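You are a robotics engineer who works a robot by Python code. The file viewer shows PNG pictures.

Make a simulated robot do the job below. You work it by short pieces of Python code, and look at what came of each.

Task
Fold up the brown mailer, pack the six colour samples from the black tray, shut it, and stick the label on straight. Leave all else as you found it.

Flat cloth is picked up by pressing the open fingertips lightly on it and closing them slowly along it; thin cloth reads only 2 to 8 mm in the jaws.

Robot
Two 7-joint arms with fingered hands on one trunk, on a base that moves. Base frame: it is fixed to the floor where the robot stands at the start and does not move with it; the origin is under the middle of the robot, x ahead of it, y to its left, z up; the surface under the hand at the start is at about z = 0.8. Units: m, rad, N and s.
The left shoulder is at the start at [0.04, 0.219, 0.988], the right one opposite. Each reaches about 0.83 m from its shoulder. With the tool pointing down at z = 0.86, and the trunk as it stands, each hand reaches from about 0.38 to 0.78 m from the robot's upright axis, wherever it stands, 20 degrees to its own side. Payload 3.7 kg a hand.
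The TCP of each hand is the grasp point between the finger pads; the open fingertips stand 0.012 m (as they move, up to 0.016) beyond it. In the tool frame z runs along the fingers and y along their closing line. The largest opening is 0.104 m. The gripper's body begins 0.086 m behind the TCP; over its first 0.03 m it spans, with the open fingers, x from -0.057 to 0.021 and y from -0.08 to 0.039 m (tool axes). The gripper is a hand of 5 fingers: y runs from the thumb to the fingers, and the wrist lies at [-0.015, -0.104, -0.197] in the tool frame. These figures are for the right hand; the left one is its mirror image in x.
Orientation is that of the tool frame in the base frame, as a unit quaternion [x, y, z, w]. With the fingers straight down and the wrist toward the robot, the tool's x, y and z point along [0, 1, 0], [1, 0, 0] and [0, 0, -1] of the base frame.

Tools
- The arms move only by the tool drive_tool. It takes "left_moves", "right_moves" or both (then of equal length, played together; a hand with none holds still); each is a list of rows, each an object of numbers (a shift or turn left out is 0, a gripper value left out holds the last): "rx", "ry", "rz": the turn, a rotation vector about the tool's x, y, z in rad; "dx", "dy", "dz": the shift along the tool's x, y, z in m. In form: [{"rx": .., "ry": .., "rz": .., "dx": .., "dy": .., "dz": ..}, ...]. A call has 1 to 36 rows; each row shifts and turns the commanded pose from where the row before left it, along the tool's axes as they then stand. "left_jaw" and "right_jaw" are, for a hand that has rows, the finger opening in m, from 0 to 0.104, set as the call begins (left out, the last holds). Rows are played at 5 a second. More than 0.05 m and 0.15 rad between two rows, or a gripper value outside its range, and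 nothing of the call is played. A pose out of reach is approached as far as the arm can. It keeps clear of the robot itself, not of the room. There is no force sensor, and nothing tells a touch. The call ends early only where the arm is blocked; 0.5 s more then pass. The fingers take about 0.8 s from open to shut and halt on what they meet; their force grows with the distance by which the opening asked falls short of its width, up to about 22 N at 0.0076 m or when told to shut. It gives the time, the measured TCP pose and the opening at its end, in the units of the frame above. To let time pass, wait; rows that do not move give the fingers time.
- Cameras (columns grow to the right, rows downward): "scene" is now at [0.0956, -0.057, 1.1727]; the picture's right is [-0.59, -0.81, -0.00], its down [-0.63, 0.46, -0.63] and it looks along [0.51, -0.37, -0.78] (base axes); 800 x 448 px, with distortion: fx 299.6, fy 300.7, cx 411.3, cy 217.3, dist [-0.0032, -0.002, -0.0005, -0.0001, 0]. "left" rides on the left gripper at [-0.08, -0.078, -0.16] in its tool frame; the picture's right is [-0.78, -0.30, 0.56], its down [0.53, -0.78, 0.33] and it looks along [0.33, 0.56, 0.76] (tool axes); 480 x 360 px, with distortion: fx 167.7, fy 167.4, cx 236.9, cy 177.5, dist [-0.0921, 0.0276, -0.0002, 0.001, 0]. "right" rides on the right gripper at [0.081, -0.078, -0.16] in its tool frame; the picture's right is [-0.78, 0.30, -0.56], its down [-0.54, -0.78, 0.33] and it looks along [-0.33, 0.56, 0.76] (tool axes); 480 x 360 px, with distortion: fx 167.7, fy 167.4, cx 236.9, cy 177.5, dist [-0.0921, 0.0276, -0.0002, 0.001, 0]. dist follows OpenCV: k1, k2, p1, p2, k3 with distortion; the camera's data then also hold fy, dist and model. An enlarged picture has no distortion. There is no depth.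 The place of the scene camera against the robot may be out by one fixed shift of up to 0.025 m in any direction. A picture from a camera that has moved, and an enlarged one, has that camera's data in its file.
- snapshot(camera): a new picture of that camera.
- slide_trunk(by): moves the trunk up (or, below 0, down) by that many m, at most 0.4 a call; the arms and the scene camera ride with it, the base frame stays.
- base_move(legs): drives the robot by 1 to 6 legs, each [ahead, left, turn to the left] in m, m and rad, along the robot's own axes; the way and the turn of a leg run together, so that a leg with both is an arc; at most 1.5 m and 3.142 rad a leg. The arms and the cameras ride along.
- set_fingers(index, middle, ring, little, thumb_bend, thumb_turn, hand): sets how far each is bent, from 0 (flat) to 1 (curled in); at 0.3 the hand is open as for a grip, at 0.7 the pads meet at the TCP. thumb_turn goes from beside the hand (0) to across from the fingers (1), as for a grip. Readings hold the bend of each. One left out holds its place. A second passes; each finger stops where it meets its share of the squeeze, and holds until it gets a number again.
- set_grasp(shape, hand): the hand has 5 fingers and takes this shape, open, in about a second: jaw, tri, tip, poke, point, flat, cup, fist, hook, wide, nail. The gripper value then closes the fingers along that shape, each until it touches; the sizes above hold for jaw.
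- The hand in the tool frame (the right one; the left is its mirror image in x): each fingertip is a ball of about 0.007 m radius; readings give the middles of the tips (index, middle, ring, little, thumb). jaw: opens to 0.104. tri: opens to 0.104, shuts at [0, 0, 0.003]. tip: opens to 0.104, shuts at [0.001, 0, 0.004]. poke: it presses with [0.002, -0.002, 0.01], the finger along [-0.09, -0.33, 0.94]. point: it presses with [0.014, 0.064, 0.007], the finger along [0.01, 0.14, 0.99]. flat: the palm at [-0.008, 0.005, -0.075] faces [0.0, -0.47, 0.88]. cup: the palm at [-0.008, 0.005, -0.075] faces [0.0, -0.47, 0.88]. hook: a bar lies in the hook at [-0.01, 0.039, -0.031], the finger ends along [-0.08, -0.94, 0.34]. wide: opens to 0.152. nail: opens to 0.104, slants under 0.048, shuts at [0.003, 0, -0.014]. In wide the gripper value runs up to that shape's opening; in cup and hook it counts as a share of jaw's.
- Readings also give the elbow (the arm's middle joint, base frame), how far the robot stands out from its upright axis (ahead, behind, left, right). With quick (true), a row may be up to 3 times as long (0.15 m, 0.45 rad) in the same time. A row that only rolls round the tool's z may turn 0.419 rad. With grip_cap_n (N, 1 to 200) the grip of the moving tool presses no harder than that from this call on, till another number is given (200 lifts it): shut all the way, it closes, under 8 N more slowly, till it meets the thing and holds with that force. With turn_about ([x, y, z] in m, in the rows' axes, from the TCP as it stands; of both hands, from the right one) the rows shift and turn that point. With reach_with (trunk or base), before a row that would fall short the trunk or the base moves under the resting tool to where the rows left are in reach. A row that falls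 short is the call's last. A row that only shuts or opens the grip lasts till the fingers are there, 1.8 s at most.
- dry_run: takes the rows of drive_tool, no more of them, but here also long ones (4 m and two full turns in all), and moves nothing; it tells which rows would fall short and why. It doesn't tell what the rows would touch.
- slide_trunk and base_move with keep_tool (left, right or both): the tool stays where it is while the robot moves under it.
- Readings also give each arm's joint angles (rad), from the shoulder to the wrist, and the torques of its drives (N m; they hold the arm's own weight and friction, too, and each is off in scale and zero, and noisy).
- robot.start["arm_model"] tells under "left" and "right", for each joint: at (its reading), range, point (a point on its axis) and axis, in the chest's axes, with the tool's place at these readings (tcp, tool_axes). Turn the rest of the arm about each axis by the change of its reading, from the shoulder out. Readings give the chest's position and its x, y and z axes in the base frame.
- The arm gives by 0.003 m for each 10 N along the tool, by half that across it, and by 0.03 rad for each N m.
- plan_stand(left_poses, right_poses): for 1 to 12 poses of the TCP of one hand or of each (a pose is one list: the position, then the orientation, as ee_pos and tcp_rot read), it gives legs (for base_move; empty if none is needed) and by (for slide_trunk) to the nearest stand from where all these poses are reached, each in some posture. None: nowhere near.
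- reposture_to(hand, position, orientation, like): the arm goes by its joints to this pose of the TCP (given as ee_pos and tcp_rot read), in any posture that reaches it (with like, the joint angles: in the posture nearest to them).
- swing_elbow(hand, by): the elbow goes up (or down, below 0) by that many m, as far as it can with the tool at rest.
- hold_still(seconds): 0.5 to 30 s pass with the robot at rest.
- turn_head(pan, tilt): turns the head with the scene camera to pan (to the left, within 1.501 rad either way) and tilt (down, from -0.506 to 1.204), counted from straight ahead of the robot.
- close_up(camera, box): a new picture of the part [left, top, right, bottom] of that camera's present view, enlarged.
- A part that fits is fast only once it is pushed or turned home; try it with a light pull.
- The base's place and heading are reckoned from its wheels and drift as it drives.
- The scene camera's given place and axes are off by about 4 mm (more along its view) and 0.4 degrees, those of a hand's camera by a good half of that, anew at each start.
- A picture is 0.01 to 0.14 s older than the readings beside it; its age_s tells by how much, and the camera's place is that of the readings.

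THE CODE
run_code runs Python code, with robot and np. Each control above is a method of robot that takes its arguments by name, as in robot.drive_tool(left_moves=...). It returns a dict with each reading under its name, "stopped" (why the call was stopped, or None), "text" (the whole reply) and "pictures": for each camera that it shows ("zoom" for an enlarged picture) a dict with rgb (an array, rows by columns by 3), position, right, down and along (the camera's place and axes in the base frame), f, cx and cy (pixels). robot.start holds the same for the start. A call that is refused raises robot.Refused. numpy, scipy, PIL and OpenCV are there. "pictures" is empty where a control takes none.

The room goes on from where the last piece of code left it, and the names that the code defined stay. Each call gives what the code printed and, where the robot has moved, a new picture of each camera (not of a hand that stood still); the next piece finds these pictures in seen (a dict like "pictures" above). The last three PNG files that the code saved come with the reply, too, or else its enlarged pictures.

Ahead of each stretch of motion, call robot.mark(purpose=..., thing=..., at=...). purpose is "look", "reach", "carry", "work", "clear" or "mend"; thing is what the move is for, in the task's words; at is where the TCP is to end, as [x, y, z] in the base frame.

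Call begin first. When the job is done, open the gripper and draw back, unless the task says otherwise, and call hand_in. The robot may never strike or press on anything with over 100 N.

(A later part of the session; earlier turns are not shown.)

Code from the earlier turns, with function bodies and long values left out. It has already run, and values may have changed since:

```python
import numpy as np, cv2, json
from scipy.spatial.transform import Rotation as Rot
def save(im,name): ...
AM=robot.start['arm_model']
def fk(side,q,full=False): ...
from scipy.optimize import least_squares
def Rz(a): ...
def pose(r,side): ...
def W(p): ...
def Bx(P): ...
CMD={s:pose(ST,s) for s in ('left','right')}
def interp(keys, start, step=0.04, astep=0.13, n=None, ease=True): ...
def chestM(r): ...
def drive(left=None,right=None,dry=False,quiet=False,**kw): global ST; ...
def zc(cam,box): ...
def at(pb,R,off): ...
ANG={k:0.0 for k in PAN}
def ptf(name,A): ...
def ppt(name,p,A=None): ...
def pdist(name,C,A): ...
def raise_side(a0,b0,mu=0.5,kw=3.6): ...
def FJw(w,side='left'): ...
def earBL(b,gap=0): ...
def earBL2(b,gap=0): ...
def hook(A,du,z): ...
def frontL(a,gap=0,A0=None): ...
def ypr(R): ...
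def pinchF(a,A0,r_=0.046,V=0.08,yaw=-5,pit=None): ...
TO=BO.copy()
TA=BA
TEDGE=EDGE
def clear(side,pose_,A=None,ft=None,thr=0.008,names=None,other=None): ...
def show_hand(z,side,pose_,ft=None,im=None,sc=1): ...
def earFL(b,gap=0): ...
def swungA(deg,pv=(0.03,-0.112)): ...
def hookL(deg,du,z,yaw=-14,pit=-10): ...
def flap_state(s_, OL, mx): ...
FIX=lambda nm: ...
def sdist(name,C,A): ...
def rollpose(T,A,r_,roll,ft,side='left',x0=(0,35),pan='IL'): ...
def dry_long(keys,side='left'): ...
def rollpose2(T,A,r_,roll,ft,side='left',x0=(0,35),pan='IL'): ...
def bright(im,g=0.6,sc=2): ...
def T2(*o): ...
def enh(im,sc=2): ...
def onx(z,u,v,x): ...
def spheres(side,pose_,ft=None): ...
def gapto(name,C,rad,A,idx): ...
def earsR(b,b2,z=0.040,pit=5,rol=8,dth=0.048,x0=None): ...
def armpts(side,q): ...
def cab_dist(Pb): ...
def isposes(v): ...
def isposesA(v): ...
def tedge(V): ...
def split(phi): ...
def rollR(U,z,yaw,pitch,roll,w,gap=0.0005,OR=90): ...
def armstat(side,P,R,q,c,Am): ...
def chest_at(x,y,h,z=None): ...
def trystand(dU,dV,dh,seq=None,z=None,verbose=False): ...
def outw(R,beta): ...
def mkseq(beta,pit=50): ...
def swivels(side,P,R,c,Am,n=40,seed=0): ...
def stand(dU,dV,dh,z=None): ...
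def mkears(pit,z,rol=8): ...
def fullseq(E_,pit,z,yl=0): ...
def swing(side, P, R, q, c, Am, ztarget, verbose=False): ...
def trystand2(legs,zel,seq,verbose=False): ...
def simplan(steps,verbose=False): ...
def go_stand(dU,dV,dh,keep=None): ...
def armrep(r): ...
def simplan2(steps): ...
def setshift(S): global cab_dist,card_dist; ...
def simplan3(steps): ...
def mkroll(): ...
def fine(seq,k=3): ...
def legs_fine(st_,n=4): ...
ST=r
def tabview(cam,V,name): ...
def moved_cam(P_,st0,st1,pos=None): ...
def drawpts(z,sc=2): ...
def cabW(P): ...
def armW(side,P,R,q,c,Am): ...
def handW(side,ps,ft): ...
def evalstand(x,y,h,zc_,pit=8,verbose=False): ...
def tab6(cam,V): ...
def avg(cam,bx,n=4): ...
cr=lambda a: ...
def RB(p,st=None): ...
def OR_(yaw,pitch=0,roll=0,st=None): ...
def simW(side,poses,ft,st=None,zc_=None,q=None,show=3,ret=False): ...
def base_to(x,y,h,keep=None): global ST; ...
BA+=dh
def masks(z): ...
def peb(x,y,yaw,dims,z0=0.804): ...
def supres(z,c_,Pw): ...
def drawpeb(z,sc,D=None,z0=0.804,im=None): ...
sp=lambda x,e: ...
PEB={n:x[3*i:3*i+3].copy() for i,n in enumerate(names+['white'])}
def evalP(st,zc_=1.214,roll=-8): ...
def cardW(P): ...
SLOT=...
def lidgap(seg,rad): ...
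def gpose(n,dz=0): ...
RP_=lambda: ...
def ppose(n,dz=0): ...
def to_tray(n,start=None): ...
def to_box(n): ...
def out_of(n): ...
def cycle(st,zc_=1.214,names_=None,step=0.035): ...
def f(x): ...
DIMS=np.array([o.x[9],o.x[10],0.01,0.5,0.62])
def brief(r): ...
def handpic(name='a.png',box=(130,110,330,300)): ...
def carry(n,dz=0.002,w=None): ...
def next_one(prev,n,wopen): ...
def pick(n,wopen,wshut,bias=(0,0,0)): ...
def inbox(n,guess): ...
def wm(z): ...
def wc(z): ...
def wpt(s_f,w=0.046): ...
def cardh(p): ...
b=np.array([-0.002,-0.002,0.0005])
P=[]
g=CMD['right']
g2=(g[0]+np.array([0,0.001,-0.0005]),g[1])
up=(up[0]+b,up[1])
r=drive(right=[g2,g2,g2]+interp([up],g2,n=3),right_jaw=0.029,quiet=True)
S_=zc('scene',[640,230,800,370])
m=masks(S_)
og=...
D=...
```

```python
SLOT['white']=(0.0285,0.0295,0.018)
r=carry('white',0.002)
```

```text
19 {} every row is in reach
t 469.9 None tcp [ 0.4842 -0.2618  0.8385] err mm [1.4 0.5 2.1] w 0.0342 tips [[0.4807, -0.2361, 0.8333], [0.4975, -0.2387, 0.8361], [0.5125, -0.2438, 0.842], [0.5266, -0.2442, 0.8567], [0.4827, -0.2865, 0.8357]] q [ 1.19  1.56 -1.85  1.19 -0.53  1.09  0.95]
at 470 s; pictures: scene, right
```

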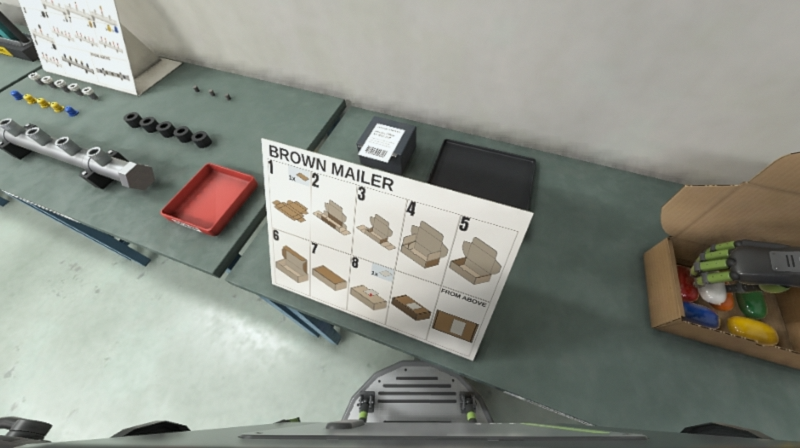

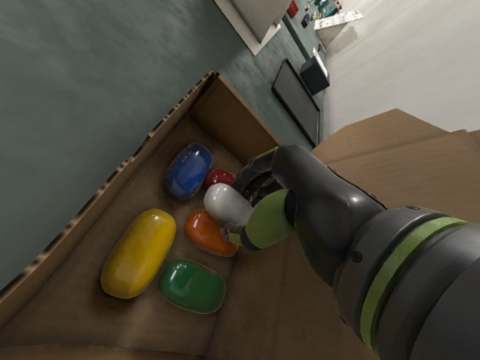

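```python
print(chestM(ST)[0], [ (fk(s_,np.array(ST[s_+'_joint angles']),True)[2]@chestM(ST)[1].T+chestM(ST)[0]).round(3)[[1,3,5]] for s_ in ('left','right')], np.round(ST['left_joint angles'],2))
def rot(ax,deg): return Rot.from_rotvec(np.radians(deg)*np.array(ax,float)).as_matrix()
def AA(**k):
    A=dict(ANG)
    if 'beta' in k: A['lid']=180-A['B']-k.pop('beta')
    A.update(k); return A
def beta(A=None): A=A or ANG; return 180-A['B']-A['lid']
def tuckpinch(A,gam,a=0.042,V=-0.085,lean=0):
    Rp,t=ptf('tuck',A); es,ev,ni=Rp.T
    R=np.c_[es,-ni,ev]                     # x along tuck, y outer normal, z inward (right hand)
    R=R@rot([0,1,0],-gam)@rot([1,0,0],lean)
    return at(ppt('tuck',(0.3065+a,V),A),Rz(BA)@R,(0,0,0.0035))
for g in (0,35,60,90): print(g,[ (Rz(-BA)@tuckpinch(AA(tuck=t_),g)[1])[:,2].round(2) for t_ in (0,90)],clear('right',tuckpinch(AA(tuck=110),g),AA(tuck=110),FJw(0.002,'right'),thr=0.01))
def straddle(side,A,w=0.04,psi=27,gam=30,s=0.105,dth=0.04,fl=None):
    # thumb tip on the flap's outer face at depth dth; orientation fixed to the lid
    sg=-1 if side=='right' else 1; nm='DR' if side=='right' else 'DL'
    Rp,t=ptf('lid',A); es,ev,ni=Rp.T; inw=-sg*ev; n=-ni
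    y=np.cos(np.radians(psi))*n+np.sin(np.radians(psi))*inw; z0=-np.sin(np.radians(psi))*n+np.cos(np.radians(psi))*inw
    z=np.cos(np.radians(gam))*z0-np.sin(np.radians(gam))*es; R=np.c_[np.cross(y,z),y,z]
    P=ppt(nm,(0.1525+s,sg*(0.115+dth),-0.0095),A)
    return at(P,Rz(BA)@R,FJw(w,side)[4])
for g in (0,30,50):
  for psi in (20,30,40):
    A=AA(DR=100,DL=100,tuck=57); p=straddle('right',A,0.04,psi,g); C,r_,nm=spheres('right',p,FJw(0.04,'right')); Rp,t=ptf('lid',A); L=(C-t)@Rp
    print(g,psi,[(L[nm.index('tip%d'%i)]-[0.1525,0,0]).round(3).tolist() for i in (0,1,2,4)],clear('right',p,A,FJw(0.04,'right'),thr=0.01))
```

```text
[0.0572 0.2203 1.2109] [array([[ 0.047,  0.445,  1.211],
       [-0.042,  0.724,  1.089],
       [ 0.009,  0.553,  0.856]]), array([[ 0.143,  0.017,  1.212],
       [ 0.231, -0.288,  1.199],
       [ 0.463, -0.364,  1.037]])] [-0.24  1.23 -1.33  1.96 -0.29 -0.3   0.44]
0 [array([-0.,  1.,  0.]), array([-0.,  1.,  0.])] {'lid': ('tip3', 1), 'tuck': ('tip1', 0), 'DR': ('th', -1)}
35 [array([-0.07,  0.82, -0.57]), array([ 0.57,  0.82, -0.07])] {'tuck': ('tip2', 0)}
60 [array([-0.1 ,  0.5 , -0.86]), array([ 0.86,  0.5 , -0.1 ])] {'F': ('cam', -4), 'tuck': ('tip0', 0), 'FR': ('cam', 6), 'TR': ('cam', 9), 'IR': ('cam', 9)}
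90 [array([-0.11,  0.  , -0.99]), array([ 0.99,  0.  , -0.11])] {'F': ('wrist', -18), 'tuck': ('tip4', 0), 'FR': ('wrist', -10), 'OR': ('wrist', -4), 'TR': ('wrist', -5), 'IR': ('wrist', -6)}
0 20 [[0.111, -0.097, -0.01], [0.094, -0.097, -0.01], [0.077, -0.101, -0.011], [0.105, -0.117, 0.041]] {'lid': ('tip1', 2), 'DR': ('tip4', 1)}
0 30 [[0.111, -0.089, -0.006], [0.094, -0.088, -0.006], [0.077, -0.092, -0.008], [0.105, -0.117, 0.041]] {'lid': ('tip1', -2), 'DR': ('tip4', 1)}
0 40 [[0.111, -0.081, -0.0], [0.094, -0.081, 0.0], [0.077, -0.084, -0.003], [0.105, -0.117, 0.041]] {'lid': ('tip1', -8), 'DR': ('tip4', 1)}
30 20 [[0.109, -0.095, -0.009], [0.095, -0.102, -0.012], [0.082, -0.114, -0.016], [0.105, -0.117, 0.041]] {'lid': ('tip0', 1), 'DR': ('tip4', 1)}
30 30 [[0.109, -0.086, -0.004], [0.095, -0.093, -0.009], [0.082, -0.104, -0.015], [0.105, -0.117, 0.041]] {'lid': ('tip0', -4), 'DR': ('tip4', 1)}
30 40 [[0.109, -0.079, 0.002], [0.095, -0.085, -0.004], [0.082, -0.094, -0.011], [0.105, -0.117, 0.041]] {'lid': ('tip0', -6), 'DR': ('tip4', 1)}
50 20 [[0.108, -0.093, -0.009], [0.097, -0.105, -0.013], [0.089, -0.12, -0.018], [0.105, -0.117, 0.041]] {'lid': ('tip0', 1), 'DR': ('tip4', 1)}
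50 30 [[0.108, -0.085, -0.004], [0.097, -0.096, -0.01], [0.089, -0.11, -0.018], [0.105, -0.117, 0.041]] {'lid': ('tip0', -4), 'DR': ('tip4', 1)}
50 40 [[0.108, -0.078, 0.002], [0.097, -0.088, -0.006], [0.089, -0.1, -0.016], [0.105, -0.117, 0.041]] {'lid': ('tip0', -6), 'DR': ('tip4', 1)}
at 470 s; pictures: none, as the robot has not moved
```

```python
STC=(0.005,-0.225,-0.08)
def simbase(side,ps,q,st0,st1,zc0,n=12):
    for t in np.linspace(0,1,n)[1:]:
        st=tuple(np.array(st0)*(1-t)+np.array(st1)*t); c,Am=chest_at(*st,zc0); q,e,m,pw,seg,rad=armW(side,ps[0],ps[1],q,c,Am)
    return q,e,m,pw
def simseq(side,seq,q,st,zc0,show=0,ft=None):
    # seq: list of (pose,A,w)
    c,Am=chest_at(*st,zc0); o=[]; 
    for i,(ps,A,w) in enumerate(seq):
        q0=q; q,e,m,pw,seg,rad=armW(side,ps[0],ps[1],q,c,Am); C,r_,nm=handW(side,ps,FJw(w,side))
        lg=min((pdist(n,Bx(seg),A)-rad).min() for n in ('lid','tuck','DL','DR'))
        o.append((e,m,min((cardW(seg)-rad).min(),(cardW(C)-r_).min()),(cabW(seg)-rad).min(),lg,(seg[:,2]-rad).min()-0.8,np.linalg.norm(pw[5]-pw[1]),np.abs(q-q0).max()))
        if show and (i%show==0 or i==len(seq)-1): print(i,'e%.3f m%.2f card%.3f cab%.3f lid%.3f tab%.3f sw%.2f dq%.2f'%o[-1],'el',pw[3].round(2),q.round(2))
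    o=np.array(o); return q,'err %.4f marg %.2f card %.3f cab %.3f lid %.3f table %.3f sw %.2f dq %.2f'%(o[:,0].max(),o[:,1].min(),o[:,2].min(),o[:,3].min(),o[:,4].min(),o[:,5].min(),o[:,6].min(),o[:,7].max())
def seqof(P,A,w): return [(p,A,w) for p in P]
def back(p,d): return (p[0]-p[1][:,2]*d,p[1])
def shiftB(p,d): return (p[0]+Rz(BA)@np.array(d,float),p[1])
UP=(W((-0.02,0.0,0.15)),RP_())
q0=np.array(ST['right_joint angles']); ST0=tuple(ST['robot x, y, heading'])
q1,t_=simseq('right',seqof(interp([ppose('white',0.04),UP],CMD['right']),ANG,0.046),q0,ST0,1.211); print(t_,q1.round(2))
q2,e,m,pw=simbase('right',UP,q1,ST0,STC,1.211); print(q2.round(2),e,m,pw[3].round(3))
for g in (20,35,50):
  for g2 in (15,30,45):
    p0=tuckpinch(ANG,g); pre=back(p0,0.06)
    S1=seqof(interp([(W((-0.02,-0.12,0.22)),Rot.from_matrix([UP[1],p0[1]]).mean().as_matrix()),shiftB(pre,(-0.05,-0.02,0)),pre,p0],UP),ANG,0.04)
    S2=[(tuckpinch(AA(tuck=t),g),AA(tuck=t),0.002) for t in np.arange(0,111,10)]
    A1=AA(tuck=57,DL=100); st0=straddle('right',A1,0.04,22,g2,dth=0.05)
    S3=seqof(interp([back(S2[-1][0],0.1),shiftB(st0,(0.0,-0.05,0.02)),st0],S2[-1][0]),A1,0.04)
    S4=[(straddle('right',AA(tuck=57,DL=100,DR=t),0.04,22,g2,dth=0.05-0.01*t/100),AA(tuck=57,DL=100,DR=t),0.04) for t in np.arange(20,101,10)]
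    S5=[(straddle('right',AA(tuck=57,DL=100,DR=100,beta=b_),0.04,22,g2),AA(tuck=57,DL=100,DR=100,beta=b_),0.04) for b_ in np.arange(90,37,-6.5)]
    q=q2; print(g,g2)
    for S_ in (S1,S2,S3,S4,S5):
        q,t_=simseq('right',S_,q,STC,1.211); print('   ',len(S_),t_,q.round(2))
```

```text
err 0.0000 marg 0.67 card 0.274 cab 0.356 lid 0.043 table 0.205 sw 0.49 dq 0.08 [ 1.31  1.85 -1.63  1.39 -0.76  1.34  1.16]
[ 1.4   0.67 -1.57  1.87 -1.58  0.86  2.67] 3.7515992285880365e-05 0.3320829805001604 [ 0.27  -0.646  1.169]
20 15
    20 err 0.0002 marg 0.00 card 0.404 cab 0.204 lid 0.104 table 0.291 sw 0.39 dq 0.20 [ 1.75  0.96 -2.06  1.68  0.07  0.22  2.94]
    12 err 0.0002 marg 0.07 card 0.528 cab 0.204 lid 0.072 table 0.059 sw 0.41 dq 0.35 [ 0.49  0.4  -0.39  1.06 -0.3   1.44  0.99]
    20 err 0.0001 marg 0.06 card 0.543 cab 0.204 lid 0.091 table 0.051 sw 0.53 dq 0.14 [ 1.04  0.67 -1.12  0.77 -0.53  1.23  2.94]
    9 err 0.0002 marg 0.00 card 0.558 cab 0.204 lid 0.154 table 0.172 sw 0.53 dq 0.07 [ 0.98  0.81 -1.19  1.18 -0.49  0.95  3.  ]
    9 err 0.0000 marg 0.12 card 0.538 cab 0.204 lid 0.171 table 0.088 sw 0.47 dq 0.15 [ 0.36  0.85 -0.69  1.49 -0.36  0.91  1.75]
20 30
    20 err 0.0002 marg 0.00 card 0.404 cab 0.204 lid 0.104 table 0.291 sw 0.39 dq 0.20 [ 1.75  0.96 -2.06  1.68  0.07  0.22  2.94]
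    12 err 0.0002 marg 0.07 card 0.528 cab 0.204 lid 0.072 table 0.059 sw 0.41 dq 0.35 [ 0.49  0.4  -0.39  1.06 -0.3   1.44  0.99]
    20 err 0.0001 marg 0.01 card 0.542 cab 0.204 lid 0.091 table 0.052 sw 0.51 dq 0.16 [ 1.13  0.75 -1.21  0.96 -0.72  1.1   2.99]
    9 err 0.0002 marg 0.00 card 0.557 cab 0.204 lid 0.150 table 0.222 sw 0.51 dq 0.06 [ 1.26  0.87 -1.54  1.3  -0.52  0.81  3.  ]
    9 err 0.0000 marg 0.10 card 0.537 cab 0.204 lid 0.158 table 0.114 sw 0.42 dq 0.20 [ 0.29  0.99 -0.74  1.74 -0.24  0.54  1.51]
20 45
    20 err 0.0002 marg 0.00 card 0.404 cab 0.204 lid 0.104 table 0.291 sw 0.39 dq 0.20 [ 1.75  0.96 -2.06  1.68  0.07  0.22  2.94]
    12 err 0.0002 marg 0.07 card 0.528 cab 0.204 lid 0.072 table 0.059 sw 0.41 dq 0.35 [ 0.49  0.4  -0.39  1.06 -0.3   1.44  0.99]
    20 err 0.0006 marg 0.00 card 0.542 cab 0.204 lid 0.091 table 0.052 sw 0.49 dq 0.20 [ 1.38  0.82 -1.59  1.13 -0.72  0.92  3.  ]
    9 err 0.0002 marg 0.00 card 0.556 cab 0.204 lid 0.140 table 0.267 sw 0.49 dq 0.06 [ 1.63  0.85 -1.99  1.43 -0.5   0.64  3.  ]
    9 err 0.0002 marg 0.06 card 0.536 cab 0.204 lid 0.140 table 0.132 sw 0.37 dq 0.35 [ 0.06  0.95 -0.51  1.95 -0.64  0.24  1.68]
35 15
    19 err 0.0510 marg 0.00 card 0.404 cab 0.204 lid 0.105 table 0.305 sw 0.38 dq 0.31 [ 2.12  0.77 -2.48  1.7   0.12  0.19  2.97]
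    12 err 0.0002 marg 0.03 card 0.526 cab 0.204 lid 0.087 table 0.044 sw 0.37 dq 0.49 [ 0.28  0.06  0.16  1.28 -0.77  1.37  1.11]
    21 err 0.0018 marg 0.00 card 0.538 cab 0.204 lid 0.105 table 0.035 sw 0.48 dq 0.19 [ 0.96  0.64 -0.89  0.77 -0.73  1.27  3.  ]
    9 err 0.0003 marg 0.00 card 0.558 cab 0.204 lid 0.153 table 0.172 sw 0.53 dq 0.07 [ 0.98  0.81 -1.19  1.18 -0.49  0.95  3.  ]
    9 err 0.0000 marg 0.12 card 0.538 cab 0.204 lid 0.171 table 0.088 sw 0.47 dq 0.15 [ 0.36  0.85 -0.69  1.49 -0.36  0.91  1.75]
35 30
    19 err 0.0510 marg 0.00 card 0.404 cab 0.204 lid 0.105 table 0.305 sw 0.38 dq 0.31 [ 2.12  0.77 -2.48  1.7   0.12  0.19  2.97]
    12 err 0.0002 marg 0.03 card 0.526 cab 0.204 lid 0.087 table 0.044 sw 0.37 dq 0.49 [ 0.28  0.06  0.16  1.28 -0.77  1.37  1.11]
    20 err 0.0032 marg 0.00 card 0.538 cab 0.204 lid 0.106 table 0.035 sw 0.47 dq 0.27 [ 1.11  0.75 -1.17  0.96 -0.75  1.11  3.  ]
    9 err 0.0002 marg 0.00 card 0.557 cab 0.204 lid 0.150 table 0.222 sw 0.51 dq 0.06 [ 1.26  0.87 -1.54  1.3  -0.52  0.81  3.  ]
    9 err 0.0000 marg 0.10 card 0.537 cab 0.204 lid 0.158 table 0.114 sw 0.42 dq 0.20 [ 0.29  0.99 -0.74  1.74 -0.24  0.54  1.51]
35 45
    19 err 0.0510 marg 0.00 card 0.404 cab 0.204 lid 0.105 table 0.305 sw 0.38 dq 0.31 [ 2.12  0.77 -2.48  1.7   0.12  0.19  2.97]
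    12 err 0.0002 marg 0.03 card 0.526 cab 0.204 lid 0.087 table 0.044 sw 0.37 dq 0.49 [ 0.28  0.06  0.16  1.28 -0.77  1.37  1.11]
    20 err 0.0049 marg 0.00 card 0.538 cab 0.204 lid 0.105 table 0.035 sw 0.45 dq 0.36 [ 1.38  0.82 -1.59  1.13 -0.72  0.92  3.  ]
    9 err 0.0002 marg 0.00 card 0.556 cab 0.204 lid 0.140 table 0.267 sw 0.49 dq 0.06 [ 1.63  0.85 -1.99  1.43 -0.5   0.64  3.  ]
    9 err 0.0002 marg 0.06 card 0.536 cab 0.204 lid 0.140 table 0.132 sw 0.37 dq 0.35 [ 0.06  0.95 -0.51  1.95 -0.64  0.24  1.68]
50 15
    18 err 0.1773 marg 0.00 card 0.404 cab 0.204 lid 0.107 table 0.306 sw 0.36 dq 0.43 [ 2.35  0.53 -2.57  1.73  0.15  0.19  3.  ]
    12 err 0.0958 marg 0.00 card 0.526 cab 0.204 lid 0.104 table 0.039 sw 0.33 dq 0.30 [ 1.12  0.71 -2.04  1.44 -1.84 -1.59  2.84]
    22 err 0.6173 marg 0.00 card 0.533 cab 0.204 lid 0.123 table 0.021 sw 0.38 dq 0.32 [ 2.28  0.65 -2.57  1.65 -1.78 -0.75  3.  ]
    9 err 0.5392 marg 0.00 card 0.558 cab 0.204 lid 0.138 table 0.352 sw 0.42 dq 0.03 [ 2.22  0.61 -2.57  1.71 -1.74 -0.75  3.  ]
    9 err 0.4628 marg 0.00 card 0.538 cab 0.204 lid 0.126 table 0.146 sw 0.42 dq 0.08 [ 1.69  0.77 -2.57  1.63 -1.91 -1.23  3.  ]
50 30
    18 err 0.1773 marg 0.00 card 0.404 cab 0.204 lid 0.107 table 0.306 sw 0.36 dq 0.43 [ 2.35  0.53 -2.57  1.73  0.15  0.19  3.  ]
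    12 err 0.0958 marg 0.00 card 0.526 cab 0.204 lid 0.104 table 0.039 sw 0.33 dq 0.30 [ 1.12  0.71 -2.04  1.44 -1.84 -1.59  2.84]
    21 err 0.5882 marg 0.00 card 0.533 cab 0.204 lid 0.123 table 0.021 sw 0.36 dq 0.32 [ 2.37  0.58 -2.57  1.75 -1.75 -0.58  3.  ]
    9 err 0.5146 marg 0.00 card 0.557 cab 0.204 lid 0.149 table 0.352 sw 0.40 dq 0.02 [ 2.32  0.54 -2.57  1.8  -1.71 -0.56  3.  ]
    9 err 0.4297 marg 0.00 card 0.537 cab 0.204 lid 0.132 table 0.143 sw 0.40 dq 0.09 [ 1.68  0.88 -2.57  1.78 -1.82 -1.    3.  ]
50 45
    18 err 0.1773 marg 0.00 card 0.404 cab 0.204 lid 0.107 table 0.306 sw 0.36 dq 0.43 [ 2.35  0.53 -2.57  1.73  0.15  0.19  3.  ]
    12 err 0.0958 marg 0.00 card 0.526 cab 0.204 lid 0.104 table 0.039 sw 0.33 dq 0.30 [ 1.12  0.71 -2.04  1.44 -1.84 -1.59  2.84]
    20 err 0.5334 marg 0.00 card 0.533 cab 0.204 lid 0.124 table 0.021 sw 0.37 dq 0.22 [ 2.42  0.48 -2.57  1.8  -1.7  -0.42  3.  ]
    9 err 0.4782 marg 0.00 card 0.556 cab 0.204 lid 0.153 table 0.352 sw 0.40 dq 0.02 [ 2.37  0.44 -2.57  1.83 -1.66 -0.38  3.  ]
    9 err 0.3822 marg 0.00 card 0.536 cab 0.204 lid 0.129 table 0.132 sw 0.37 dq 0.16 [ 1.63  0.98 -2.57  1.95 -1.58 -0.84  3.  ]
at 470 s; pictures: none, as the robot has not moved
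```

```python
def straddle(side,A,w=0.045,psi=22,gam=20,s=0.10,dth=0.04,dl=0):
    sg=-1 if side=='right' else 1; nm='DR' if side=='right' else 'DL'
    Rp,t=ptf('lid',A); es,ev,ni=Rp.T; inw=-sg*ev; n=-ni
    c,s_=np.cos(np.radians(dl)),np.sin(np.radians(dl)); n,es=c*n+s_*es,c*es-s_*n
    y=np.cos(np.radians(psi))*n+np.sin(np.radians(psi))*inw; z0=-np.sin(np.radians(psi))*n+np.cos(np.radians(psi))*inw
    z=np.cos(np.radians(gam))*z0-np.sin(np.radians(gam))*es; R=np.c_[np.cross(y,z),y,z]
    P=ppt(nm,(0.1525+s,sg*(0.115+dth),-0.0095),A)
    return at(P,Rz(BA)@R,FJw(w,side)[4])
c_,Am_=chest_at(*STC,1.211)
for ez in (0.37,0.30,0.24,0.18):
  q3,_=swing('right',UP[0],UP[1],q2,c_,Am_,ez); print('elbow',ez,q3.round(2))
  for g,g2,dl in ((10,15,25),(25,25,25)):
    p0=tuckpinch(ANG,g); pre=back(p0,0.06)
    S1=seqof(interp([(W((-0.02,-0.12,0.22)),Rot.from_matrix([UP[1],p0[1]]).mean().as_matrix()),shiftB(pre,(-0.05,-0.02,0)),pre,p0],UP),ANG,0.04)
    S2=[(tuckpinch(AA(tuck=t),g),AA(tuck=t),0.002) for t in np.arange(0,111,10)]
    A1=AA(tuck=57,DL=100); st0=straddle('right',A1,0.045,22,g2,dth=0.05,dl=dl)
    S3=seqof(interp([back(S2[-1][0],0.1),shiftB(st0,(0.0,-0.05,0.02)),st0],S2[-1][0]),A1,0.04)
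    S4=[(straddle('right',AA(tuck=57,DL=100,DR=t),0.045,22,g2,dth=0.05-0.01*t/100,dl=dl),AA(tuck=57,DL=100,DR=t),0.04) for t in np.arange(20,101,10)]
    S5=[(straddle('right',AA(tuck=57,DL=100,DR=100,beta=b_),0.045,22,g2,dl=dl*(b_-38)/58),AA(tuck=57,DL=100,DR=100,beta=b_),0.04) for b_ in np.arange(90,37,-6.5)]
    q=q3; print(' ',g,g2,dl)
    for S_ in (S1,S2,S3,S4,S5):
        q,t_=simseq('right',S_,q,STC,1.211); print('   ',len(S_),t_,q.round(2))
print([ (k,v) for k,v in robot.start.items() if 'trunk' in k.lower()]); import re; print([l for l in ST['text'].split('\n') if 'trunk' in l.lower()])
```

```text
elbow 0.37 [ 1.4   0.67 -1.57  1.87 -1.58  0.86  2.67]
  10 15 25
    21 err 0.0002 marg 0.00 card 0.403 cab 0.204 lid 0.103 table 0.257 sw 0.40 dq 0.14 [ 1.37  1.01 -1.65  1.66 -0.04  0.26  2.98]
    12 err 0.0002 marg 0.02 card 0.528 cab 0.204 lid 0.067 table 0.067 sw 0.43 dq 0.27 [ 0.65  0.39 -0.51  0.86 -0.29  1.62  1.07]
    17 err 0.0001 marg 0.18 card 0.545 cab 0.204 lid 0.086 table 0.064 sw 0.56 dq 0.13 [ 0.94  0.71 -0.98  0.88 -0.49  1.15  2.52]
    9 err 0.0002 marg 0.42 card 0.554 cab 0.204 lid 0.153 table 0.167 sw 0.52 dq 0.06 [ 0.84  0.81 -0.98  1.25 -0.5   0.9   2.58]
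    9 err 0.0000 marg 0.50 card 0.538 cab 0.204 lid 0.169 table 0.087 sw 0.48 dq 0.09 [ 0.36  0.82 -0.66  1.46 -0.41  0.92  1.78]
  25 25 25
    20 err 0.0005 marg 0.00 card 0.403 cab 0.204 lid 0.104 table 0.304 sw 0.39 dq 0.22 [ 1.9   0.91 -2.23  1.69  0.1   0.21  2.94]
    12 err 0.0002 marg 0.06 card 0.527 cab 0.204 lid 0.076 table 0.055 sw 0.40 dq 0.41 [ 0.4   0.33 -0.23  1.14 -0.42  1.38  1.01]
    17 err 0.0000 marg 0.39 card 0.541 cab 0.204 lid 0.095 table 0.046 sw 0.51 dq 0.15 [ 0.9   0.77 -0.89  1.09 -0.71  1.    2.61]
    9 err 0.0002 marg 0.28 card 0.553 cab 0.204 lid 0.148 table 0.198 sw 0.49 dq 0.05 [ 0.81  0.85 -0.92  1.4  -0.75  0.78  2.72]
    9 err 0.0000 marg 0.36 card 0.537 cab 0.204 lid 0.162 table 0.104 sw 0.44 dq 0.11 [ 0.2   0.82 -0.49  1.64 -0.6   0.74  1.83]
elbow 0.3 [ 1.11  0.63 -1.2   1.87 -1.73  1.12  2.64]
  10 15 25
    21 err 0.0002 marg 0.00 card 0.403 cab 0.204 lid 0.103 table 0.239 sw 0.40 dq 0.14 [ 1.37  1.01 -1.65  1.66 -0.04  0.26  2.98]
    12 err 0.0002 marg 0.02 card 0.528 cab 0.204 lid 0.067 table 0.067 sw 0.43 dq 0.27 [ 0.65  0.39 -0.51  0.86 -0.29  1.62  1.07]
    17 err 0.0001 marg 0.18 card 0.545 cab 0.204 lid 0.086 table 0.064 sw 0.56 dq 0.13 [ 0.94  0.71 -0.98  0.88 -0.49  1.15  2.52]
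    9 err 0.0002 marg 0.42 card 0.554 cab 0.204 lid 0.153 table 0.167 sw 0.52 dq 0.06 [ 0.84  0.81 -0.98  1.25 -0.5   0.9   2.58]
    9 err 0.0000 marg 0.50 card 0.538 cab 0.204 lid 0.169 table 0.087 sw 0.48 dq 0.09 [ 0.36  0.82 -0.66  1.46 -0.41  0.92  1.78]
  25 25 25
    20 err 0.0020 marg 0.00 card 0.403 cab 0.204 lid 0.104 table 0.240 sw 0.39 dq 0.27 [ 1.9   0.91 -2.23  1.69  0.1   0.21  2.94]
    12 err 0.0002 marg 0.06 card 0.527 cab 0.204 lid 0.076 table 0.055 sw 0.40 dq 0.41 [ 0.4   0.33 -0.23  1.14 -0.42  1.38  1.01]
    17 err 0.0000 marg 0.39 card 0.541 cab 0.204 lid 0.095 table 0.046 sw 0.51 dq 0.15 [ 0.9   0.77 -0.89  1.09 -0.71  1.    2.61]
    9 err 0.0002 marg 0.28 card 0.553 cab 0.204 lid 0.148 table 0.198 sw 0.49 dq 0.05 [ 0.81  0.85 -0.92  1.4  -0.75  0.78  2.72]
    9 err 0.0000 marg 0.36 card 0.537 cab 0.204 lid 0.162 table 0.104 sw 0.44 dq 0.11 [ 0.2   0.82 -0.49  1.64 -0.6   0.74  1.83]
elbow 0.24 [ 0.88  0.52 -0.9   1.87 -1.87  1.35  2.59]
  10 15 25
    21 err 0.0010 marg 0.00 card 0.403 cab 0.204 lid 0.103 table 0.179 sw 0.40 dq 0.18 [ 1.37  1.01 -1.65  1.66 -0.04  0.26  2.98]
    12 err 0.0002 marg 0.02 card 0.528 cab 0.204 lid 0.067 table 0.067 sw 0.43 dq 0.27 [ 0.65  0.39 -0.51  0.86 -0.29  1.62  1.07]
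    17 err 0.0001 marg 0.18 card 0.545 cab 0.204 lid 0.086 table 0.064 sw 0.56 dq 0.13 [ 0.94  0.71 -0.98  0.88 -0.49  1.15  2.52]
    9 err 0.0002 marg 0.42 card 0.554 cab 0.204 lid 0.153 table 0.167 sw 0.52 dq 0.06 [ 0.84  0.81 -0.98  1.25 -0.5   0.9   2.58]
    9 err 0.0000 marg 0.50 card 0.538 cab 0.204 lid 0.169 table 0.087 sw 0.48 dq 0.09 [ 0.36  0.82 -0.66  1.46 -0.41  0.92  1.78]
  25 25 25
    20 err 0.0071 marg 0.00 card 0.403 cab 0.204 lid 0.104 table 0.182 sw 0.39 dq 0.38 [ 1.9   0.91 -2.23  1.69  0.1   0.21  2.94]
    12 err 0.0002 marg 0.06 card 0.527 cab 0.204 lid 0.076 table 0.055 sw 0.40 dq 0.41 [ 0.4   0.33 -0.23  1.14 -0.42  1.38  1.01]
    17 err 0.0000 marg 0.39 card 0.541 cab 0.204 lid 0.095 table 0.046 sw 0.51 dq 0.15 [ 0.9   0.77 -0.89  1.09 -0.71  1.    2.61]
    9 err 0.0002 marg 0.28 card 0.553 cab 0.204 lid 0.148 table 0.198 sw 0.49 dq 0.05 [ 0.81  0.85 -0.92  1.4  -0.75  0.78  2.72]
    9 err 0.0000 marg 0.36 card 0.537 cab 0.204 lid 0.162 table 0.104 sw 0.44 dq 0.11 [ 0.2   0.82 -0.49  1.64 -0.6   0.74  1.83]
elbow 0.18 [ 0.67  0.29 -0.56  1.87 -2.08  1.64  2.46]
  10 15 25
    21 err 0.0855 marg 0.00 card 0.403 cab 0.204 lid 0.103 table 0.087 sw 0.40 dq 0.24 [ 1.09 -0.4   1.26  1.68 -2.86  2.    3.  ]
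    12 err 0.0839 marg 0.00 card 0.461 cab 0.204 lid 0.059 table 0.067 sw 0.43 dq 0.31 [ 0.68 -0.08  0.67  0.86 -1.37  2.01  1.42]
    17 err 0.0006 marg 0.00 card 0.545 cab 0.204 lid 0.077 table 0.063 sw 0.56 dq 0.18 [ 0.74  0.38 -0.02  0.88 -1.39  1.47  2.76]
    9 err 0.0002 marg 0.07 card 0.554 cab 0.204 lid 0.144 table 0.107 sw 0.52 dq 0.06 [ 0.54  0.35 -0.02  1.25 -1.42  1.36  2.94]
    9 err 0.0000 marg 0.12 card 0.538 cab 0.204 lid 0.159 table 0.055 sw 0.48 dq 0.10 [ 0.19  0.26  0.16  1.46 -1.28  1.4   2.23]
  25 25 25
    20 err 0.0867 marg 0.00 card 0.403 cab 0.204 lid 0.104 table 0.091 sw 0.39 dq 0.25 [ 0.99 -0.4   0.95  1.7  -2.86  1.97  3.  ]
    12 err 0.0634 marg 0.00 card 0.459 cab 0.204 lid 0.076 table 0.055 sw 0.40 dq 0.26 [ 0.57 -0.24  0.81  1.14 -1.41  1.9   1.39]
    17 err 0.0002 marg 0.00 card 0.520 cab 0.204 lid 0.095 table 0.046 sw 0.51 dq 0.11 [ 0.74  0.14  0.44  1.09 -1.98  1.69  2.77]
    9 err 0.0001 marg 0.09 card 0.553 cab 0.204 lid 0.126 table 0.098 sw 0.49 dq 0.05 [ 0.59  0.02  0.42  1.4  -2.    1.7   2.91]
    9 err 0.0000 marg 0.14 card 0.537 cab 0.204 lid 0.121 table 0.048 sw 0.44 dq 0.10 [ 0.23 -0.1   0.55  1.64 -1.74  1.67  2.23]
[('trunk travel left (down, up)', [-0.225, 0.246])]
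['trunk travel left (down, up): [-0.452, 0.02]']
at 470 s; pictures: none, as the robot has not moved
```

```python
def RBs(p): return RB(p,STC)
def ORs(*a): return OR_(*a,st=STC)
pl=pose(ST,'left'); x0,y0,h0=ST['robot x, y, heading']; plr=Rz(-np.degrees(h0))@(pl[0]-np.array([x0,y0,0])); Rlr=Rz(-np.degrees(h0))@pl[1]
PL0=(RBs(plr),Rz(np.degrees(STC[2]))@Rlr); ql0=np.array(ST['left_joint angles'])
def tabgap(side,P,w=0.04):
    o=9
    for p in P:
        C,r_,nm=spheres(side,p,FJw(w,side)); Ct=(W(C)-TO)@Rz(TA); o=min(o,(np.hypot(np.maximum(Ct[:,2],0),np.maximum(TEDGE-Ct[:,0],0))-r_).min())
    return o
for g2,dl in ((15,25),(30,25),(45,25)):
    st0=straddle('left',ANG,0.045,22,g2,dth=0.052,dl=dl); print(g2,dl,ypr(st0[1]),Bx(st0[0]).round(3))
    K=[(RBs((0.05,0.34,0.74)),ORs(-75,0,0)),(RBs((0.11,0.35,0.86)),ORs(-78,15,0)),(RBs((0.27,0.24,0.93)),ORs(-85,25,-5)),shiftB(st0,(-0.08,0.07,0.0)),shiftB(st0,(0.012,0.055,0.0)),shiftB(st0,(0.008,0,0))]
    P=interp(K,PL0); print('tab',tabgap('left',P))
    S1=seqof(P,ANG,0.04)
    S4=[(straddle('left',AA(tuck=100,DL=t),0.045,22,g2,dth=0.052-0.012*t/100,dl=dl),AA(tuck=100,DL=t),0.04) for t in np.arange(0,101,10)]
    S5=[(straddle('left',AA(tuck=57,DL=100,DR=100,beta=b_),0.045,22,g2,dl=dl*(b_-38)/58),AA(tuck=57,DL=100,DR=100,beta=b_),0.04) for b_ in np.arange(90,37,-6.5)]
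    q=ql0
    for S_ in (S1,S4,S5):
        q,t_=simseq('left',S_,q,STC,1.211,show=4 if g2==30 else 0); print('   ',len(S_),t_,q.round(2))
```

```text
15 25 [-58.9  39.2 -62.3] [0.131 0.157 0.183]
tab 0.05798788994796205
    26 err 0.0001 marg 0.01 card -0.049 cab 0.482 lid 0.152 table 0.024 sw 0.33 dq 1.32 [ 0.86  0.47 -0.58  0.85 -0.95  1.17  2.68]
    11 err 0.0002 marg 0.14 card -0.010 cab 0.482 lid 0.152 table 0.145 sw 0.51 dq 0.07 [ 0.66  0.57 -0.61  1.32 -1.    0.93  2.86]
    9 err 0.0000 marg 0.20 card 0.007 cab 0.482 lid 0.169 table 0.082 sw 0.46 dq 0.10 [ 0.23  0.51 -0.35  1.53 -0.93  0.96  2.08]
30 25 [-44.3  27.  -49.7] [0.131 0.157 0.184]
tab 0.05810518195603578
0 e0.000 m0.53 card0.168 cab0.482 lid0.495 tab0.024 sw0.37 dq0.07 el [0.06 0.29 1.11] [-0.29  1.29 -1.27  1.99 -0.35 -0.24  0.49]
4 e0.000 m0.01 card0.125 cab0.482 lid0.495 tab0.128 sw0.34 dq0.14 el [-0.16  0.18  1.09] [-1.15  0.52  0.66  2.08 -1.49  1.32  1.33]
8 e0.000 m0.18 card0.099 cab0.482 lid0.462 tab0.193 sw0.33 dq0.11 el [-0.09  0.24  1.08] [-0.97  0.79  0.7   2.14 -1.16  1.4   1.61]
12 e0.000 m0.49 card0.023 cab0.482 lid0.331 tab0.216 sw0.36 dq0.21 el [0.06 0.28 1.08] [-0.31  1.14  0.08  2.02 -0.97  1.17  1.9 ]
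16 e0.000 m0.62 card-0.035 cab0.482 lid0.276 tab0.185 sw0.43 dq0.12 el [0.14 0.25 1.05] [ 0.23  1.01 -0.29  1.73 -0.96  1.1   2.38]
20 e0.000 m0.17 card-0.040 cab0.482 lid0.227 tab0.174 sw0.49 dq0.09 el [0.21 0.21 1.03] [ 0.57  0.83 -0.49  1.44 -1.06  0.99  2.83]
24 e0.000 m0.17 card-0.009 cab0.482 lid0.146 tab0.177 sw0.53 dq0.04 el [0.28 0.14 1.04] [ 0.82  0.57 -0.62  1.15 -1.19  0.98  2.83]
    25 err 0.0001 marg 0.01 card -0.044 cab 0.482 lid 0.146 table 0.024 sw 0.33 dq 1.32 [ 0.82  0.57 -0.62  1.15 -1.19  0.98  2.83]
0 e0.000 m0.15 card-0.012 cab0.482 lid0.147 tab0.174 sw0.53 dq0.05 el [0.28 0.14 1.03] [ 0.79  0.59 -0.62  1.2  -1.19  0.97  2.85]
4 e0.000 m0.05 card-0.013 cab0.482 lid0.151 tab0.168 sw0.49 dq0.04 el [0.25 0.17 1.03] [ 0.71  0.67 -0.62  1.4  -1.21  0.89  2.95]
8 e0.000 m0.00 card-0.003 cab0.482 lid0.162 tab0.181 sw0.47 dq0.08 el [0.25 0.18 1.04] [ 0.75  0.73 -0.78  1.51 -1.16  0.74  3.  ]
10 e0.000 m0.00 card-0.000 cab0.482 lid0.161 tab0.193 sw0.47 dq0.05 el [0.26 0.18 1.05] [ 0.81  0.75 -0.9   1.53 -1.11  0.66  3.  ]
    11 err 0.0005 marg 0.00 card -0.016 cab 0.482 lid 0.147 table 0.166 sw 0.47 dq 0.08 [ 0.81  0.75 -0.9   1.53 -1.11  0.66  3.  ]
0 e0.000 m0.06 card0.004 cab0.482 lid0.159 tab0.188 sw0.45 dq0.07 el [0.25 0.19 1.05] [ 0.75  0.78 -0.87  1.6  -1.11  0.6   2.94]
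4 e0.000 m0.43 card0.020 cab0.482 lid0.157 tab0.154 sw0.42 dq0.11 el [0.19 0.2  1.01] [ 0.47  0.81 -0.71  1.77 -1.07  0.48  2.57]
8 e0.000 m0.74 card0.040 cab0.482 lid0.156 tab0.103 sw0.42 dq0.13 el [0.14 0.18 0.96] [ 0.17  0.67 -0.47  1.77 -0.97  0.56  2.04]
    9 err 0.0000 marg 0.06 card 0.004 cab 0.482 lid 0.156 table 0.103 sw 0.41 dq 0.13 [ 0.17  0.67 -0.47  1.77 -0.97  0.56  2.04]
45 25 [-35.9  21.3 -35.9] [0.131 0.157 0.184]
tab 0.059250277952676615
    24 err 0.0072 marg 0.00 card -0.030 cab 0.482 lid 0.141 table 0.024 sw 0.33 dq 1.31 [ 0.91  0.71 -0.86  1.38 -1.37  0.76  3.  ]
    11 err 0.0032 marg 0.00 card -0.008 cab 0.482 lid 0.142 table 0.234 sw 0.43 dq 0.21 [ 1.53  0.87 -1.88  1.7  -0.85  0.16  3.  ]
    9 err 0.0000 marg 0.03 card 0.042 cab 0.482 lid 0.137 table 0.131 sw 0.36 dq 0.10 [ 1.14  1.   -1.9   1.97 -1.48 -0.52  2.83]
at 470 s; pictures: none, as the robot has not moved
```

```python
def family(side,ps,st,zc0,n=60,seed=0):
    c,Am=chest_at(*st,zc0); rg=np.array(AM[side]['range']); rs=np.random.RandomState(seed); out=[]
    for i in range(n):
        qq=rs.uniform(rg[:,0],rg[:,1]); qq[:4]=[rs.uniform(0,1.8),rs.uniform(0,1.5),rs.uniform(-2.2,0.3),1.5]
        q,e,m,pw,seg,rad=armW(side,ps[0],ps[1],qq,c,Am)
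        if e<1e-3: out.append((pw[3][2],m,(cardW(seg)-rad).min(),q,pw[3]))
    return out
def bestfam(side,ps,st=None,zc0=1.211):
    F=family(side,ps,st or STC,zc0)
    for br in (1,-1):
        G=[f for f in F if f[3][5]*br>0]
        if G:
            f=max(G,key=lambda f:min(f[1]/10,f[2])); print('    br',br,'m %.2f card %.3f'%f[1:3],f[3].round(2),f[4].round(2))
for g2,dl in ((30,25),(45,25),(60,25),(60,45),(75,40)):
    A=AA(tuck=57,DL=100); p=straddle('left',A,0.045,22,g2,dl=dl); st0=straddle('left',ANG,0.045,22,g2,dth=0.052,dl=dl); print(g2,dl,ypr(p[1]),clear('left',p,A,FJw(0.045,'left'),thr=0.012))
    bestfam('left',st0); bestfam('left',p); bestfam('left',straddle('left',AA(tuck=57,DL=100,beta=40),0.045,22,g2))
```

```text
30 25 [-44.3  27.  -49.7] {'lid': ('tip0', -2), 'tuck': ('f0', 4), 'DL': ('tip4', 1)}
    br 1 m 0.33 card 0.034 [ 1.61  0.69 -2.23  1.2   0.52  0.72  1.94] [0.33 0.16 1.21]
    br -1 m 0.56 card 0.057 [ 0.68  0.16  0.15  1.2   1.25 -1.45 -0.27] [0.28 0.03 0.98]
    br 1 m 0.38 card 0.039 [ 1.64  0.77 -2.19  1.53  0.61  0.47  1.79] [0.32 0.18 1.22]
    br -1 m 0.71 card 0.055 [ 0.52  0.31 -0.15  1.53  1.41 -1.2  -0.04] [0.24 0.07 0.96]
    br 1 m 0.69 card 0.068 [ 0.07  0.34 -0.1   1.78 -1.44  0.92  2.32] [0.11 0.09 0.91]
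    br -1 m 0.70 card 0.070 [ 0.07  0.3  -0.07  1.78  1.67 -0.96 -0.82] [0.11 0.08 0.91]
45 25 [-35.9  21.3 -35.9] {'lid': ('f0', -2), 'tuck': ('f0', -1), 'DL': ('tip4', 1)}
    br 1 m 0.53 card 0.047 [ 1.61  0.8  -2.03  1.42 -0.03  0.36  2.24] [0.31 0.19 1.21]
    br -1 m 0.56 card 0.065 [ 0.64  0.16  0.07  1.42  1.05 -1.4  -0.21] [0.27 0.03 0.97]
    br 1 m 0.50 card 0.062 [ 1.66  0.83 -2.06  1.7  -0.12  0.11  2.34] [0.3  0.2  1.22]
    br -1 m 0.77 card 0.057 [ 0.53  0.37 -0.25  1.7   1.16 -1.16  0.1 ] [0.24 0.09 0.96]
    br 1 m 0.53 card 0.055 [ 0.37  0.93 -0.9   1.98  0.6   0.01  0.51] [0.17 0.23 1.03]
    br -1 m 0.53 card 0.094 [-0.02  0.39 -0.17  1.98  1.38 -0.66 -0.67] [0.08 0.11 0.92]
60 25 [-30.1  18.4 -21.8] {'lid': ('f0', -6), 'tuck': ('f0', -6), 'DL': ('tip4', 1)}
    br 1 m 0.24 card 0.092 [ 1.87  0.73 -2.32  1.6   0.03  0.05  2.2 ] [0.32 0.17 1.27]
    br -1 m 0.57 card 0.082 [ 0.6   0.17 -0.02  1.6   0.82 -1.38 -0.14] [0.26 0.03 0.97]
    br 1 m 0.65 card 0.075 [ 1.55  0.86 -1.83  1.85 -2.21  0.37 -2.04] [0.3 0.2 1.2]
    br -1 m 0.66 card 0.076 [ 1.57  0.85 -1.84  1.85  0.92 -0.36  1.11] [0.3  0.2  1.21]
    br 1 m 0.39 card 0.071 [ 0.99  0.99 -1.73  2.13  2.25  0.64 -1.1 ] [0.24 0.23 1.1 ]
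    br -1 m 0.39 card 0.147 [-0.14  0.05 -0.03  2.13  0.93 -0.8  -0.72] [0.04 0.01 0.89]
60 45 [-35.1  36.  -10.9] {'lid': ('tip0', -4), 'tuck': ('f0', -9), 'DL': ('tip4', 1)}
    br 1 m 0.40 card 0.045 [ 1.61  0.9  -2.04  1.77  2.46  0.23 -0.68] [0.29 0.21 1.21]
    br -1 m 0.74 card 0.060 [ 0.44  0.36 -0.17  1.77  0.96 -0.92 -0.24] [0.21 0.09 0.95]
    br 1 m 0.37 card 0.054 [ 0.6   0.75 -0.75  2.   -2.49  0.61 -2.61] [0.23 0.19 1.02]
    br -1 m 0.52 card 0.110 [ 0.32  0.23 -0.17  2.    0.75 -1.03 -0.12] [0.18 0.05 0.92]
    br 1 m 0.39 card 0.071 [ 0.99  0.99 -1.73  2.13  2.25  0.64 -1.1 ] [0.24 0.23 1.1 ]
    br -1 m 0.39 card 0.147 [-0.14  0.05 -0.03  2.13  0.93 -0.8  -0.72] [0.04 0.01 0.89]
75 40 [-26.4  30.7  -0.9] {'lid': ('tip0', -8), 'tuck': ('f0', -10), 'DL': ('tip4', 1)}
    br 1 m 0.24 card 0.040 [ 0.79  0.78 -0.89  1.88 -2.62  0.71 -2.52] [0.25 0.19 1.05]
    br -1 m 0.63 card 0.068 [ 0.47  0.39 -0.32  1.88  0.57 -0.98  0.04] [0.22 0.09 0.96]
    br 1 m 0.10 card 0.069 [ 0.46  0.44 -0.51  2.08 -2.77  1.05 -2.81] [0.21 0.11 0.96]
    br -1 m 0.44 card 0.129 [ 0.33  0.14 -0.25  2.08  0.36 -1.17 -0.03] [0.19 0.02 0.92]
    br 1 m 0.31 card 0.074 [ 0.98  0.88 -1.78  2.2   2.41  1.02 -1.44] [0.26 0.21 1.09]
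    br -1 m 0.31 card 0.192 [-0.2   0.12 -0.24  2.2   0.36 -0.56 -0.38] [0.02 0.03 0.9 ]
at 470 s; pictures: none, as the robot has not moved
```

```python
import time
G2,DLT=35,25
stL=straddle('left',ANG,0.045,22,G2,dth=0.052,dl=DLT)
cC,AmC=chest_at(*STC,1.211)
Cl,rl,nl=spheres('left',(np.zeros(3),np.eye(3)),FJw(0.045,'left')); Cl=W(Cl)
def smooth(K,start,n):
    from scipy.interpolate import CubicSpline
    from scipy.spatial.transform import RotationSpline
    K=[start]+list(K); d=[0]+[max(np.linalg.norm(b[0]-a[0])/0.045,Rot.from_matrix(a[1].T@b[1]).magnitude()/0.13,1e-3) for a,b in zip(K,K[1:])]; c=np.cumsum(d)
    N=n or int(np.ceil(c[-1]*1.08))+1; w=np.ones(N); w[0]=w[-1]=0.5; t=np.cumsum(w)/w.sum()*c[-1]; t[-1]=c[-1]
    cs=CubicSpline(c,np.array([k[0] for k in K]),bc_type='natural'); rs=RotationSpline(c,Rot.from_matrix([k[1] for k in K]))
    return [(cs(x),rs(x).as_matrix()) for x in t]
def evalL(x,ret=False):
    K=[(RBs(x[0:3]),ORs(*(x[3:6]*300))),(RBs(x[6:9]),ORs(*(x[9:12]*300))),shiftB(stL,(-0.05,0.065,0.0))]
    P=interp(K,PL0,step=0.05); q=ql0; pen=0; rows=[]
    for i,p in enumerate(P):
        q0=q; q,e,m,pw,seg,rad=armW('left',p[0],p[1],q,cC,AmC); C=p[0]+Cl@p[1].T
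        S_=np.vstack([C,seg]); R_=np.r_[rl,rad]; Ct=(S_-TO)@Rz(TA); tg=(np.hypot(np.maximum(Ct[:,2],0),np.maximum(TEDGE-Ct[:,0],0))-R_).min(); cd=(cardW(S_)-R_).min()
        rr=(np.linalg.norm(np.vstack([C,seg[7:]])[:,:2]-np.array(STC[:2]),axis=1)-np.r_[rl,rad[7:]]).min(); dq=np.abs(q-q0).max()
        pen+=e*300+max(0,0.35-m)*3+max(0,0.055-tg)*60+max(0,0.06-cd)*60+max(0,0.2-rr)*30+max(0,dq-0.22)*5+max(0,q[5]+0.28)*3+max(0,-0.15-pw[3][0])*5
        rows.append((m,tg,cd,rr,dq,*pw[3],*q))
    c=pen+0.05*len(P)+max(0,pw[3][2]-0.96)*30
    return (P,np.array(rows),q) if ret else c
def search(f,x0,sig,T,seed=0):
    rs=np.random.RandomState(seed); t0=time.time(); x=np.array(x0,float); fx=f(x); n=0; s_=1
    while time.time()-t0<T:
        y=x+rs.randn(len(x))*sig*s_*(rs.rand(len(x))<0.5); fy=f(y); n+=1
        if fy<fx: x,fx=y,fy; s_=min(s_*1.3,1.5)
        else: s_=max(s_*0.96,0.15)
    return x,fx,n
x0_=[0.08,0.36,0.8,-60/300,10/300,-20/300, 0.28,0.24,0.93,-50/300,25/300,-40/300]
xL,fx,n=search(evalL,x0_,0.04,40); print(fx,n,xL[[0,1,2,6,7,8]].round(3),(xL[[3,4,5,9,10,11]]*300).round(0))
P,rows,q=evalL(xL,True); np.set_printoptions(linewidth=200); print(rows.round(2))
```

```text
49.153052091845154 172 [0.13  0.473 0.907 0.233 0.232 0.873] [-51.   1.  34. -12.  43.  -6.]
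[[ 0.5   0.09  0.17  0.23  0.15  0.05  0.29  1.11 -0.37  1.29 -1.2   2.01 -0.44 -0.3   0.56]
 [ 0.41  0.08  0.16  0.26  0.44  0.06  0.31  1.16 -0.69  1.43 -0.91  2.1  -0.88 -0.33  1.  ]
 [ 0.31  0.07  0.14  0.29  0.45  0.09  0.31  1.2  -0.85  1.61 -0.85  2.17 -1.26 -0.52  1.45]
 [ 0.26  0.06  0.1   0.32  0.24  0.13  0.3   1.23 -0.89  1.79 -0.93  2.21 -1.43 -0.76  1.68]
 [ 0.26  0.06  0.08  0.35  0.23  0.16  0.29  1.26 -0.89  1.93 -1.05  2.24 -1.52 -0.99  1.83]
 [ 0.27  0.07  0.09  0.37  0.2   0.18  0.28  1.29 -0.87  2.04 -1.16  2.24 -1.58 -1.19  1.94]
 [ 0.29  0.09  0.1   0.4   0.18  0.2   0.26  1.31 -0.84  2.12 -1.28  2.23 -1.62 -1.37  2.04]
 [ 0.28  0.1   0.1   0.39  0.08  0.2   0.26  1.32 -0.81  2.15 -1.31  2.23 -1.64 -1.45  2.11]
 [ 0.24  0.1   0.08  0.36  0.05  0.19  0.27  1.31 -0.8   2.11 -1.26  2.27 -1.64 -1.44  2.16]
 [ 0.21  0.09  0.07  0.33  0.06  0.18  0.27  1.3  -0.79  2.06 -1.2   2.31 -1.64 -1.42  2.2 ]
 [ 0.18  0.08  0.07  0.31  0.07  0.17  0.28  1.28 -0.77  1.99 -1.14  2.33 -1.63 -1.4   2.23]
 [ 0.16  0.07  0.07  0.28  0.09  0.15  0.29  1.27 -0.76  1.89 -1.07  2.36 -1.62 -1.37  2.24]
 [ 0.14  0.06  0.08  0.25  0.12  0.13  0.3   1.24 -0.74  1.78 -1.01  2.37 -1.61 -1.32  2.25]
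 [ 0.14  0.05  0.09  0.22  0.14  0.1   0.31  1.21 -0.72  1.64 -0.95  2.37 -1.61 -1.26  2.25]
 [ 0.15  0.05  0.11  0.19  0.16  0.07  0.31  1.17 -0.69  1.48 -0.9   2.36 -1.61 -1.19  2.26]
 [ 0.17  0.04  0.13  0.16  0.16  0.04  0.3   1.13 -0.65  1.32 -0.88  2.34 -1.61 -1.13  2.26]
 [ 0.12  0.06  0.11  0.19  0.18  0.07  0.3   1.16 -0.54  1.44 -0.79  2.39 -1.43 -0.95  2.35]
 [ 0.13  0.08  0.1   0.23  0.23  0.09  0.31  1.17 -0.41  1.51 -0.69  2.38 -1.27 -0.72  2.46]
 [ 0.2   0.09  0.08  0.27  0.29  0.09  0.31  1.17 -0.27  1.49 -0.59  2.31 -1.14 -0.43  2.55]
 [ 0.32  0.11  0.05  0.32  0.31  0.1   0.3   1.15  0.01  1.42 -0.63  2.19 -0.92 -0.11  2.49]
 [ 0.46  0.13  0.01  0.37  0.51  0.14  0.29  1.14  0.52  1.35 -0.99  2.03 -0.81  0.11  2.54]
 [ 0.38  0.14 -0.02  0.42  0.25  0.17  0.28  1.13  0.72  1.23 -1.05  1.82 -0.79  0.36  2.63]
 [ 0.34  0.16 -0.03  0.46  0.25  0.21  0.25  1.11  0.85  1.07 -1.05  1.58 -0.76  0.62  2.67]
 [ 0.33  0.16 -0.03  0.45  0.14  0.24  0.23  1.1   0.91  0.99 -1.04  1.43 -0.75  0.74  2.67]]
at 470 s; pictures: none, as the robot has not moved
```

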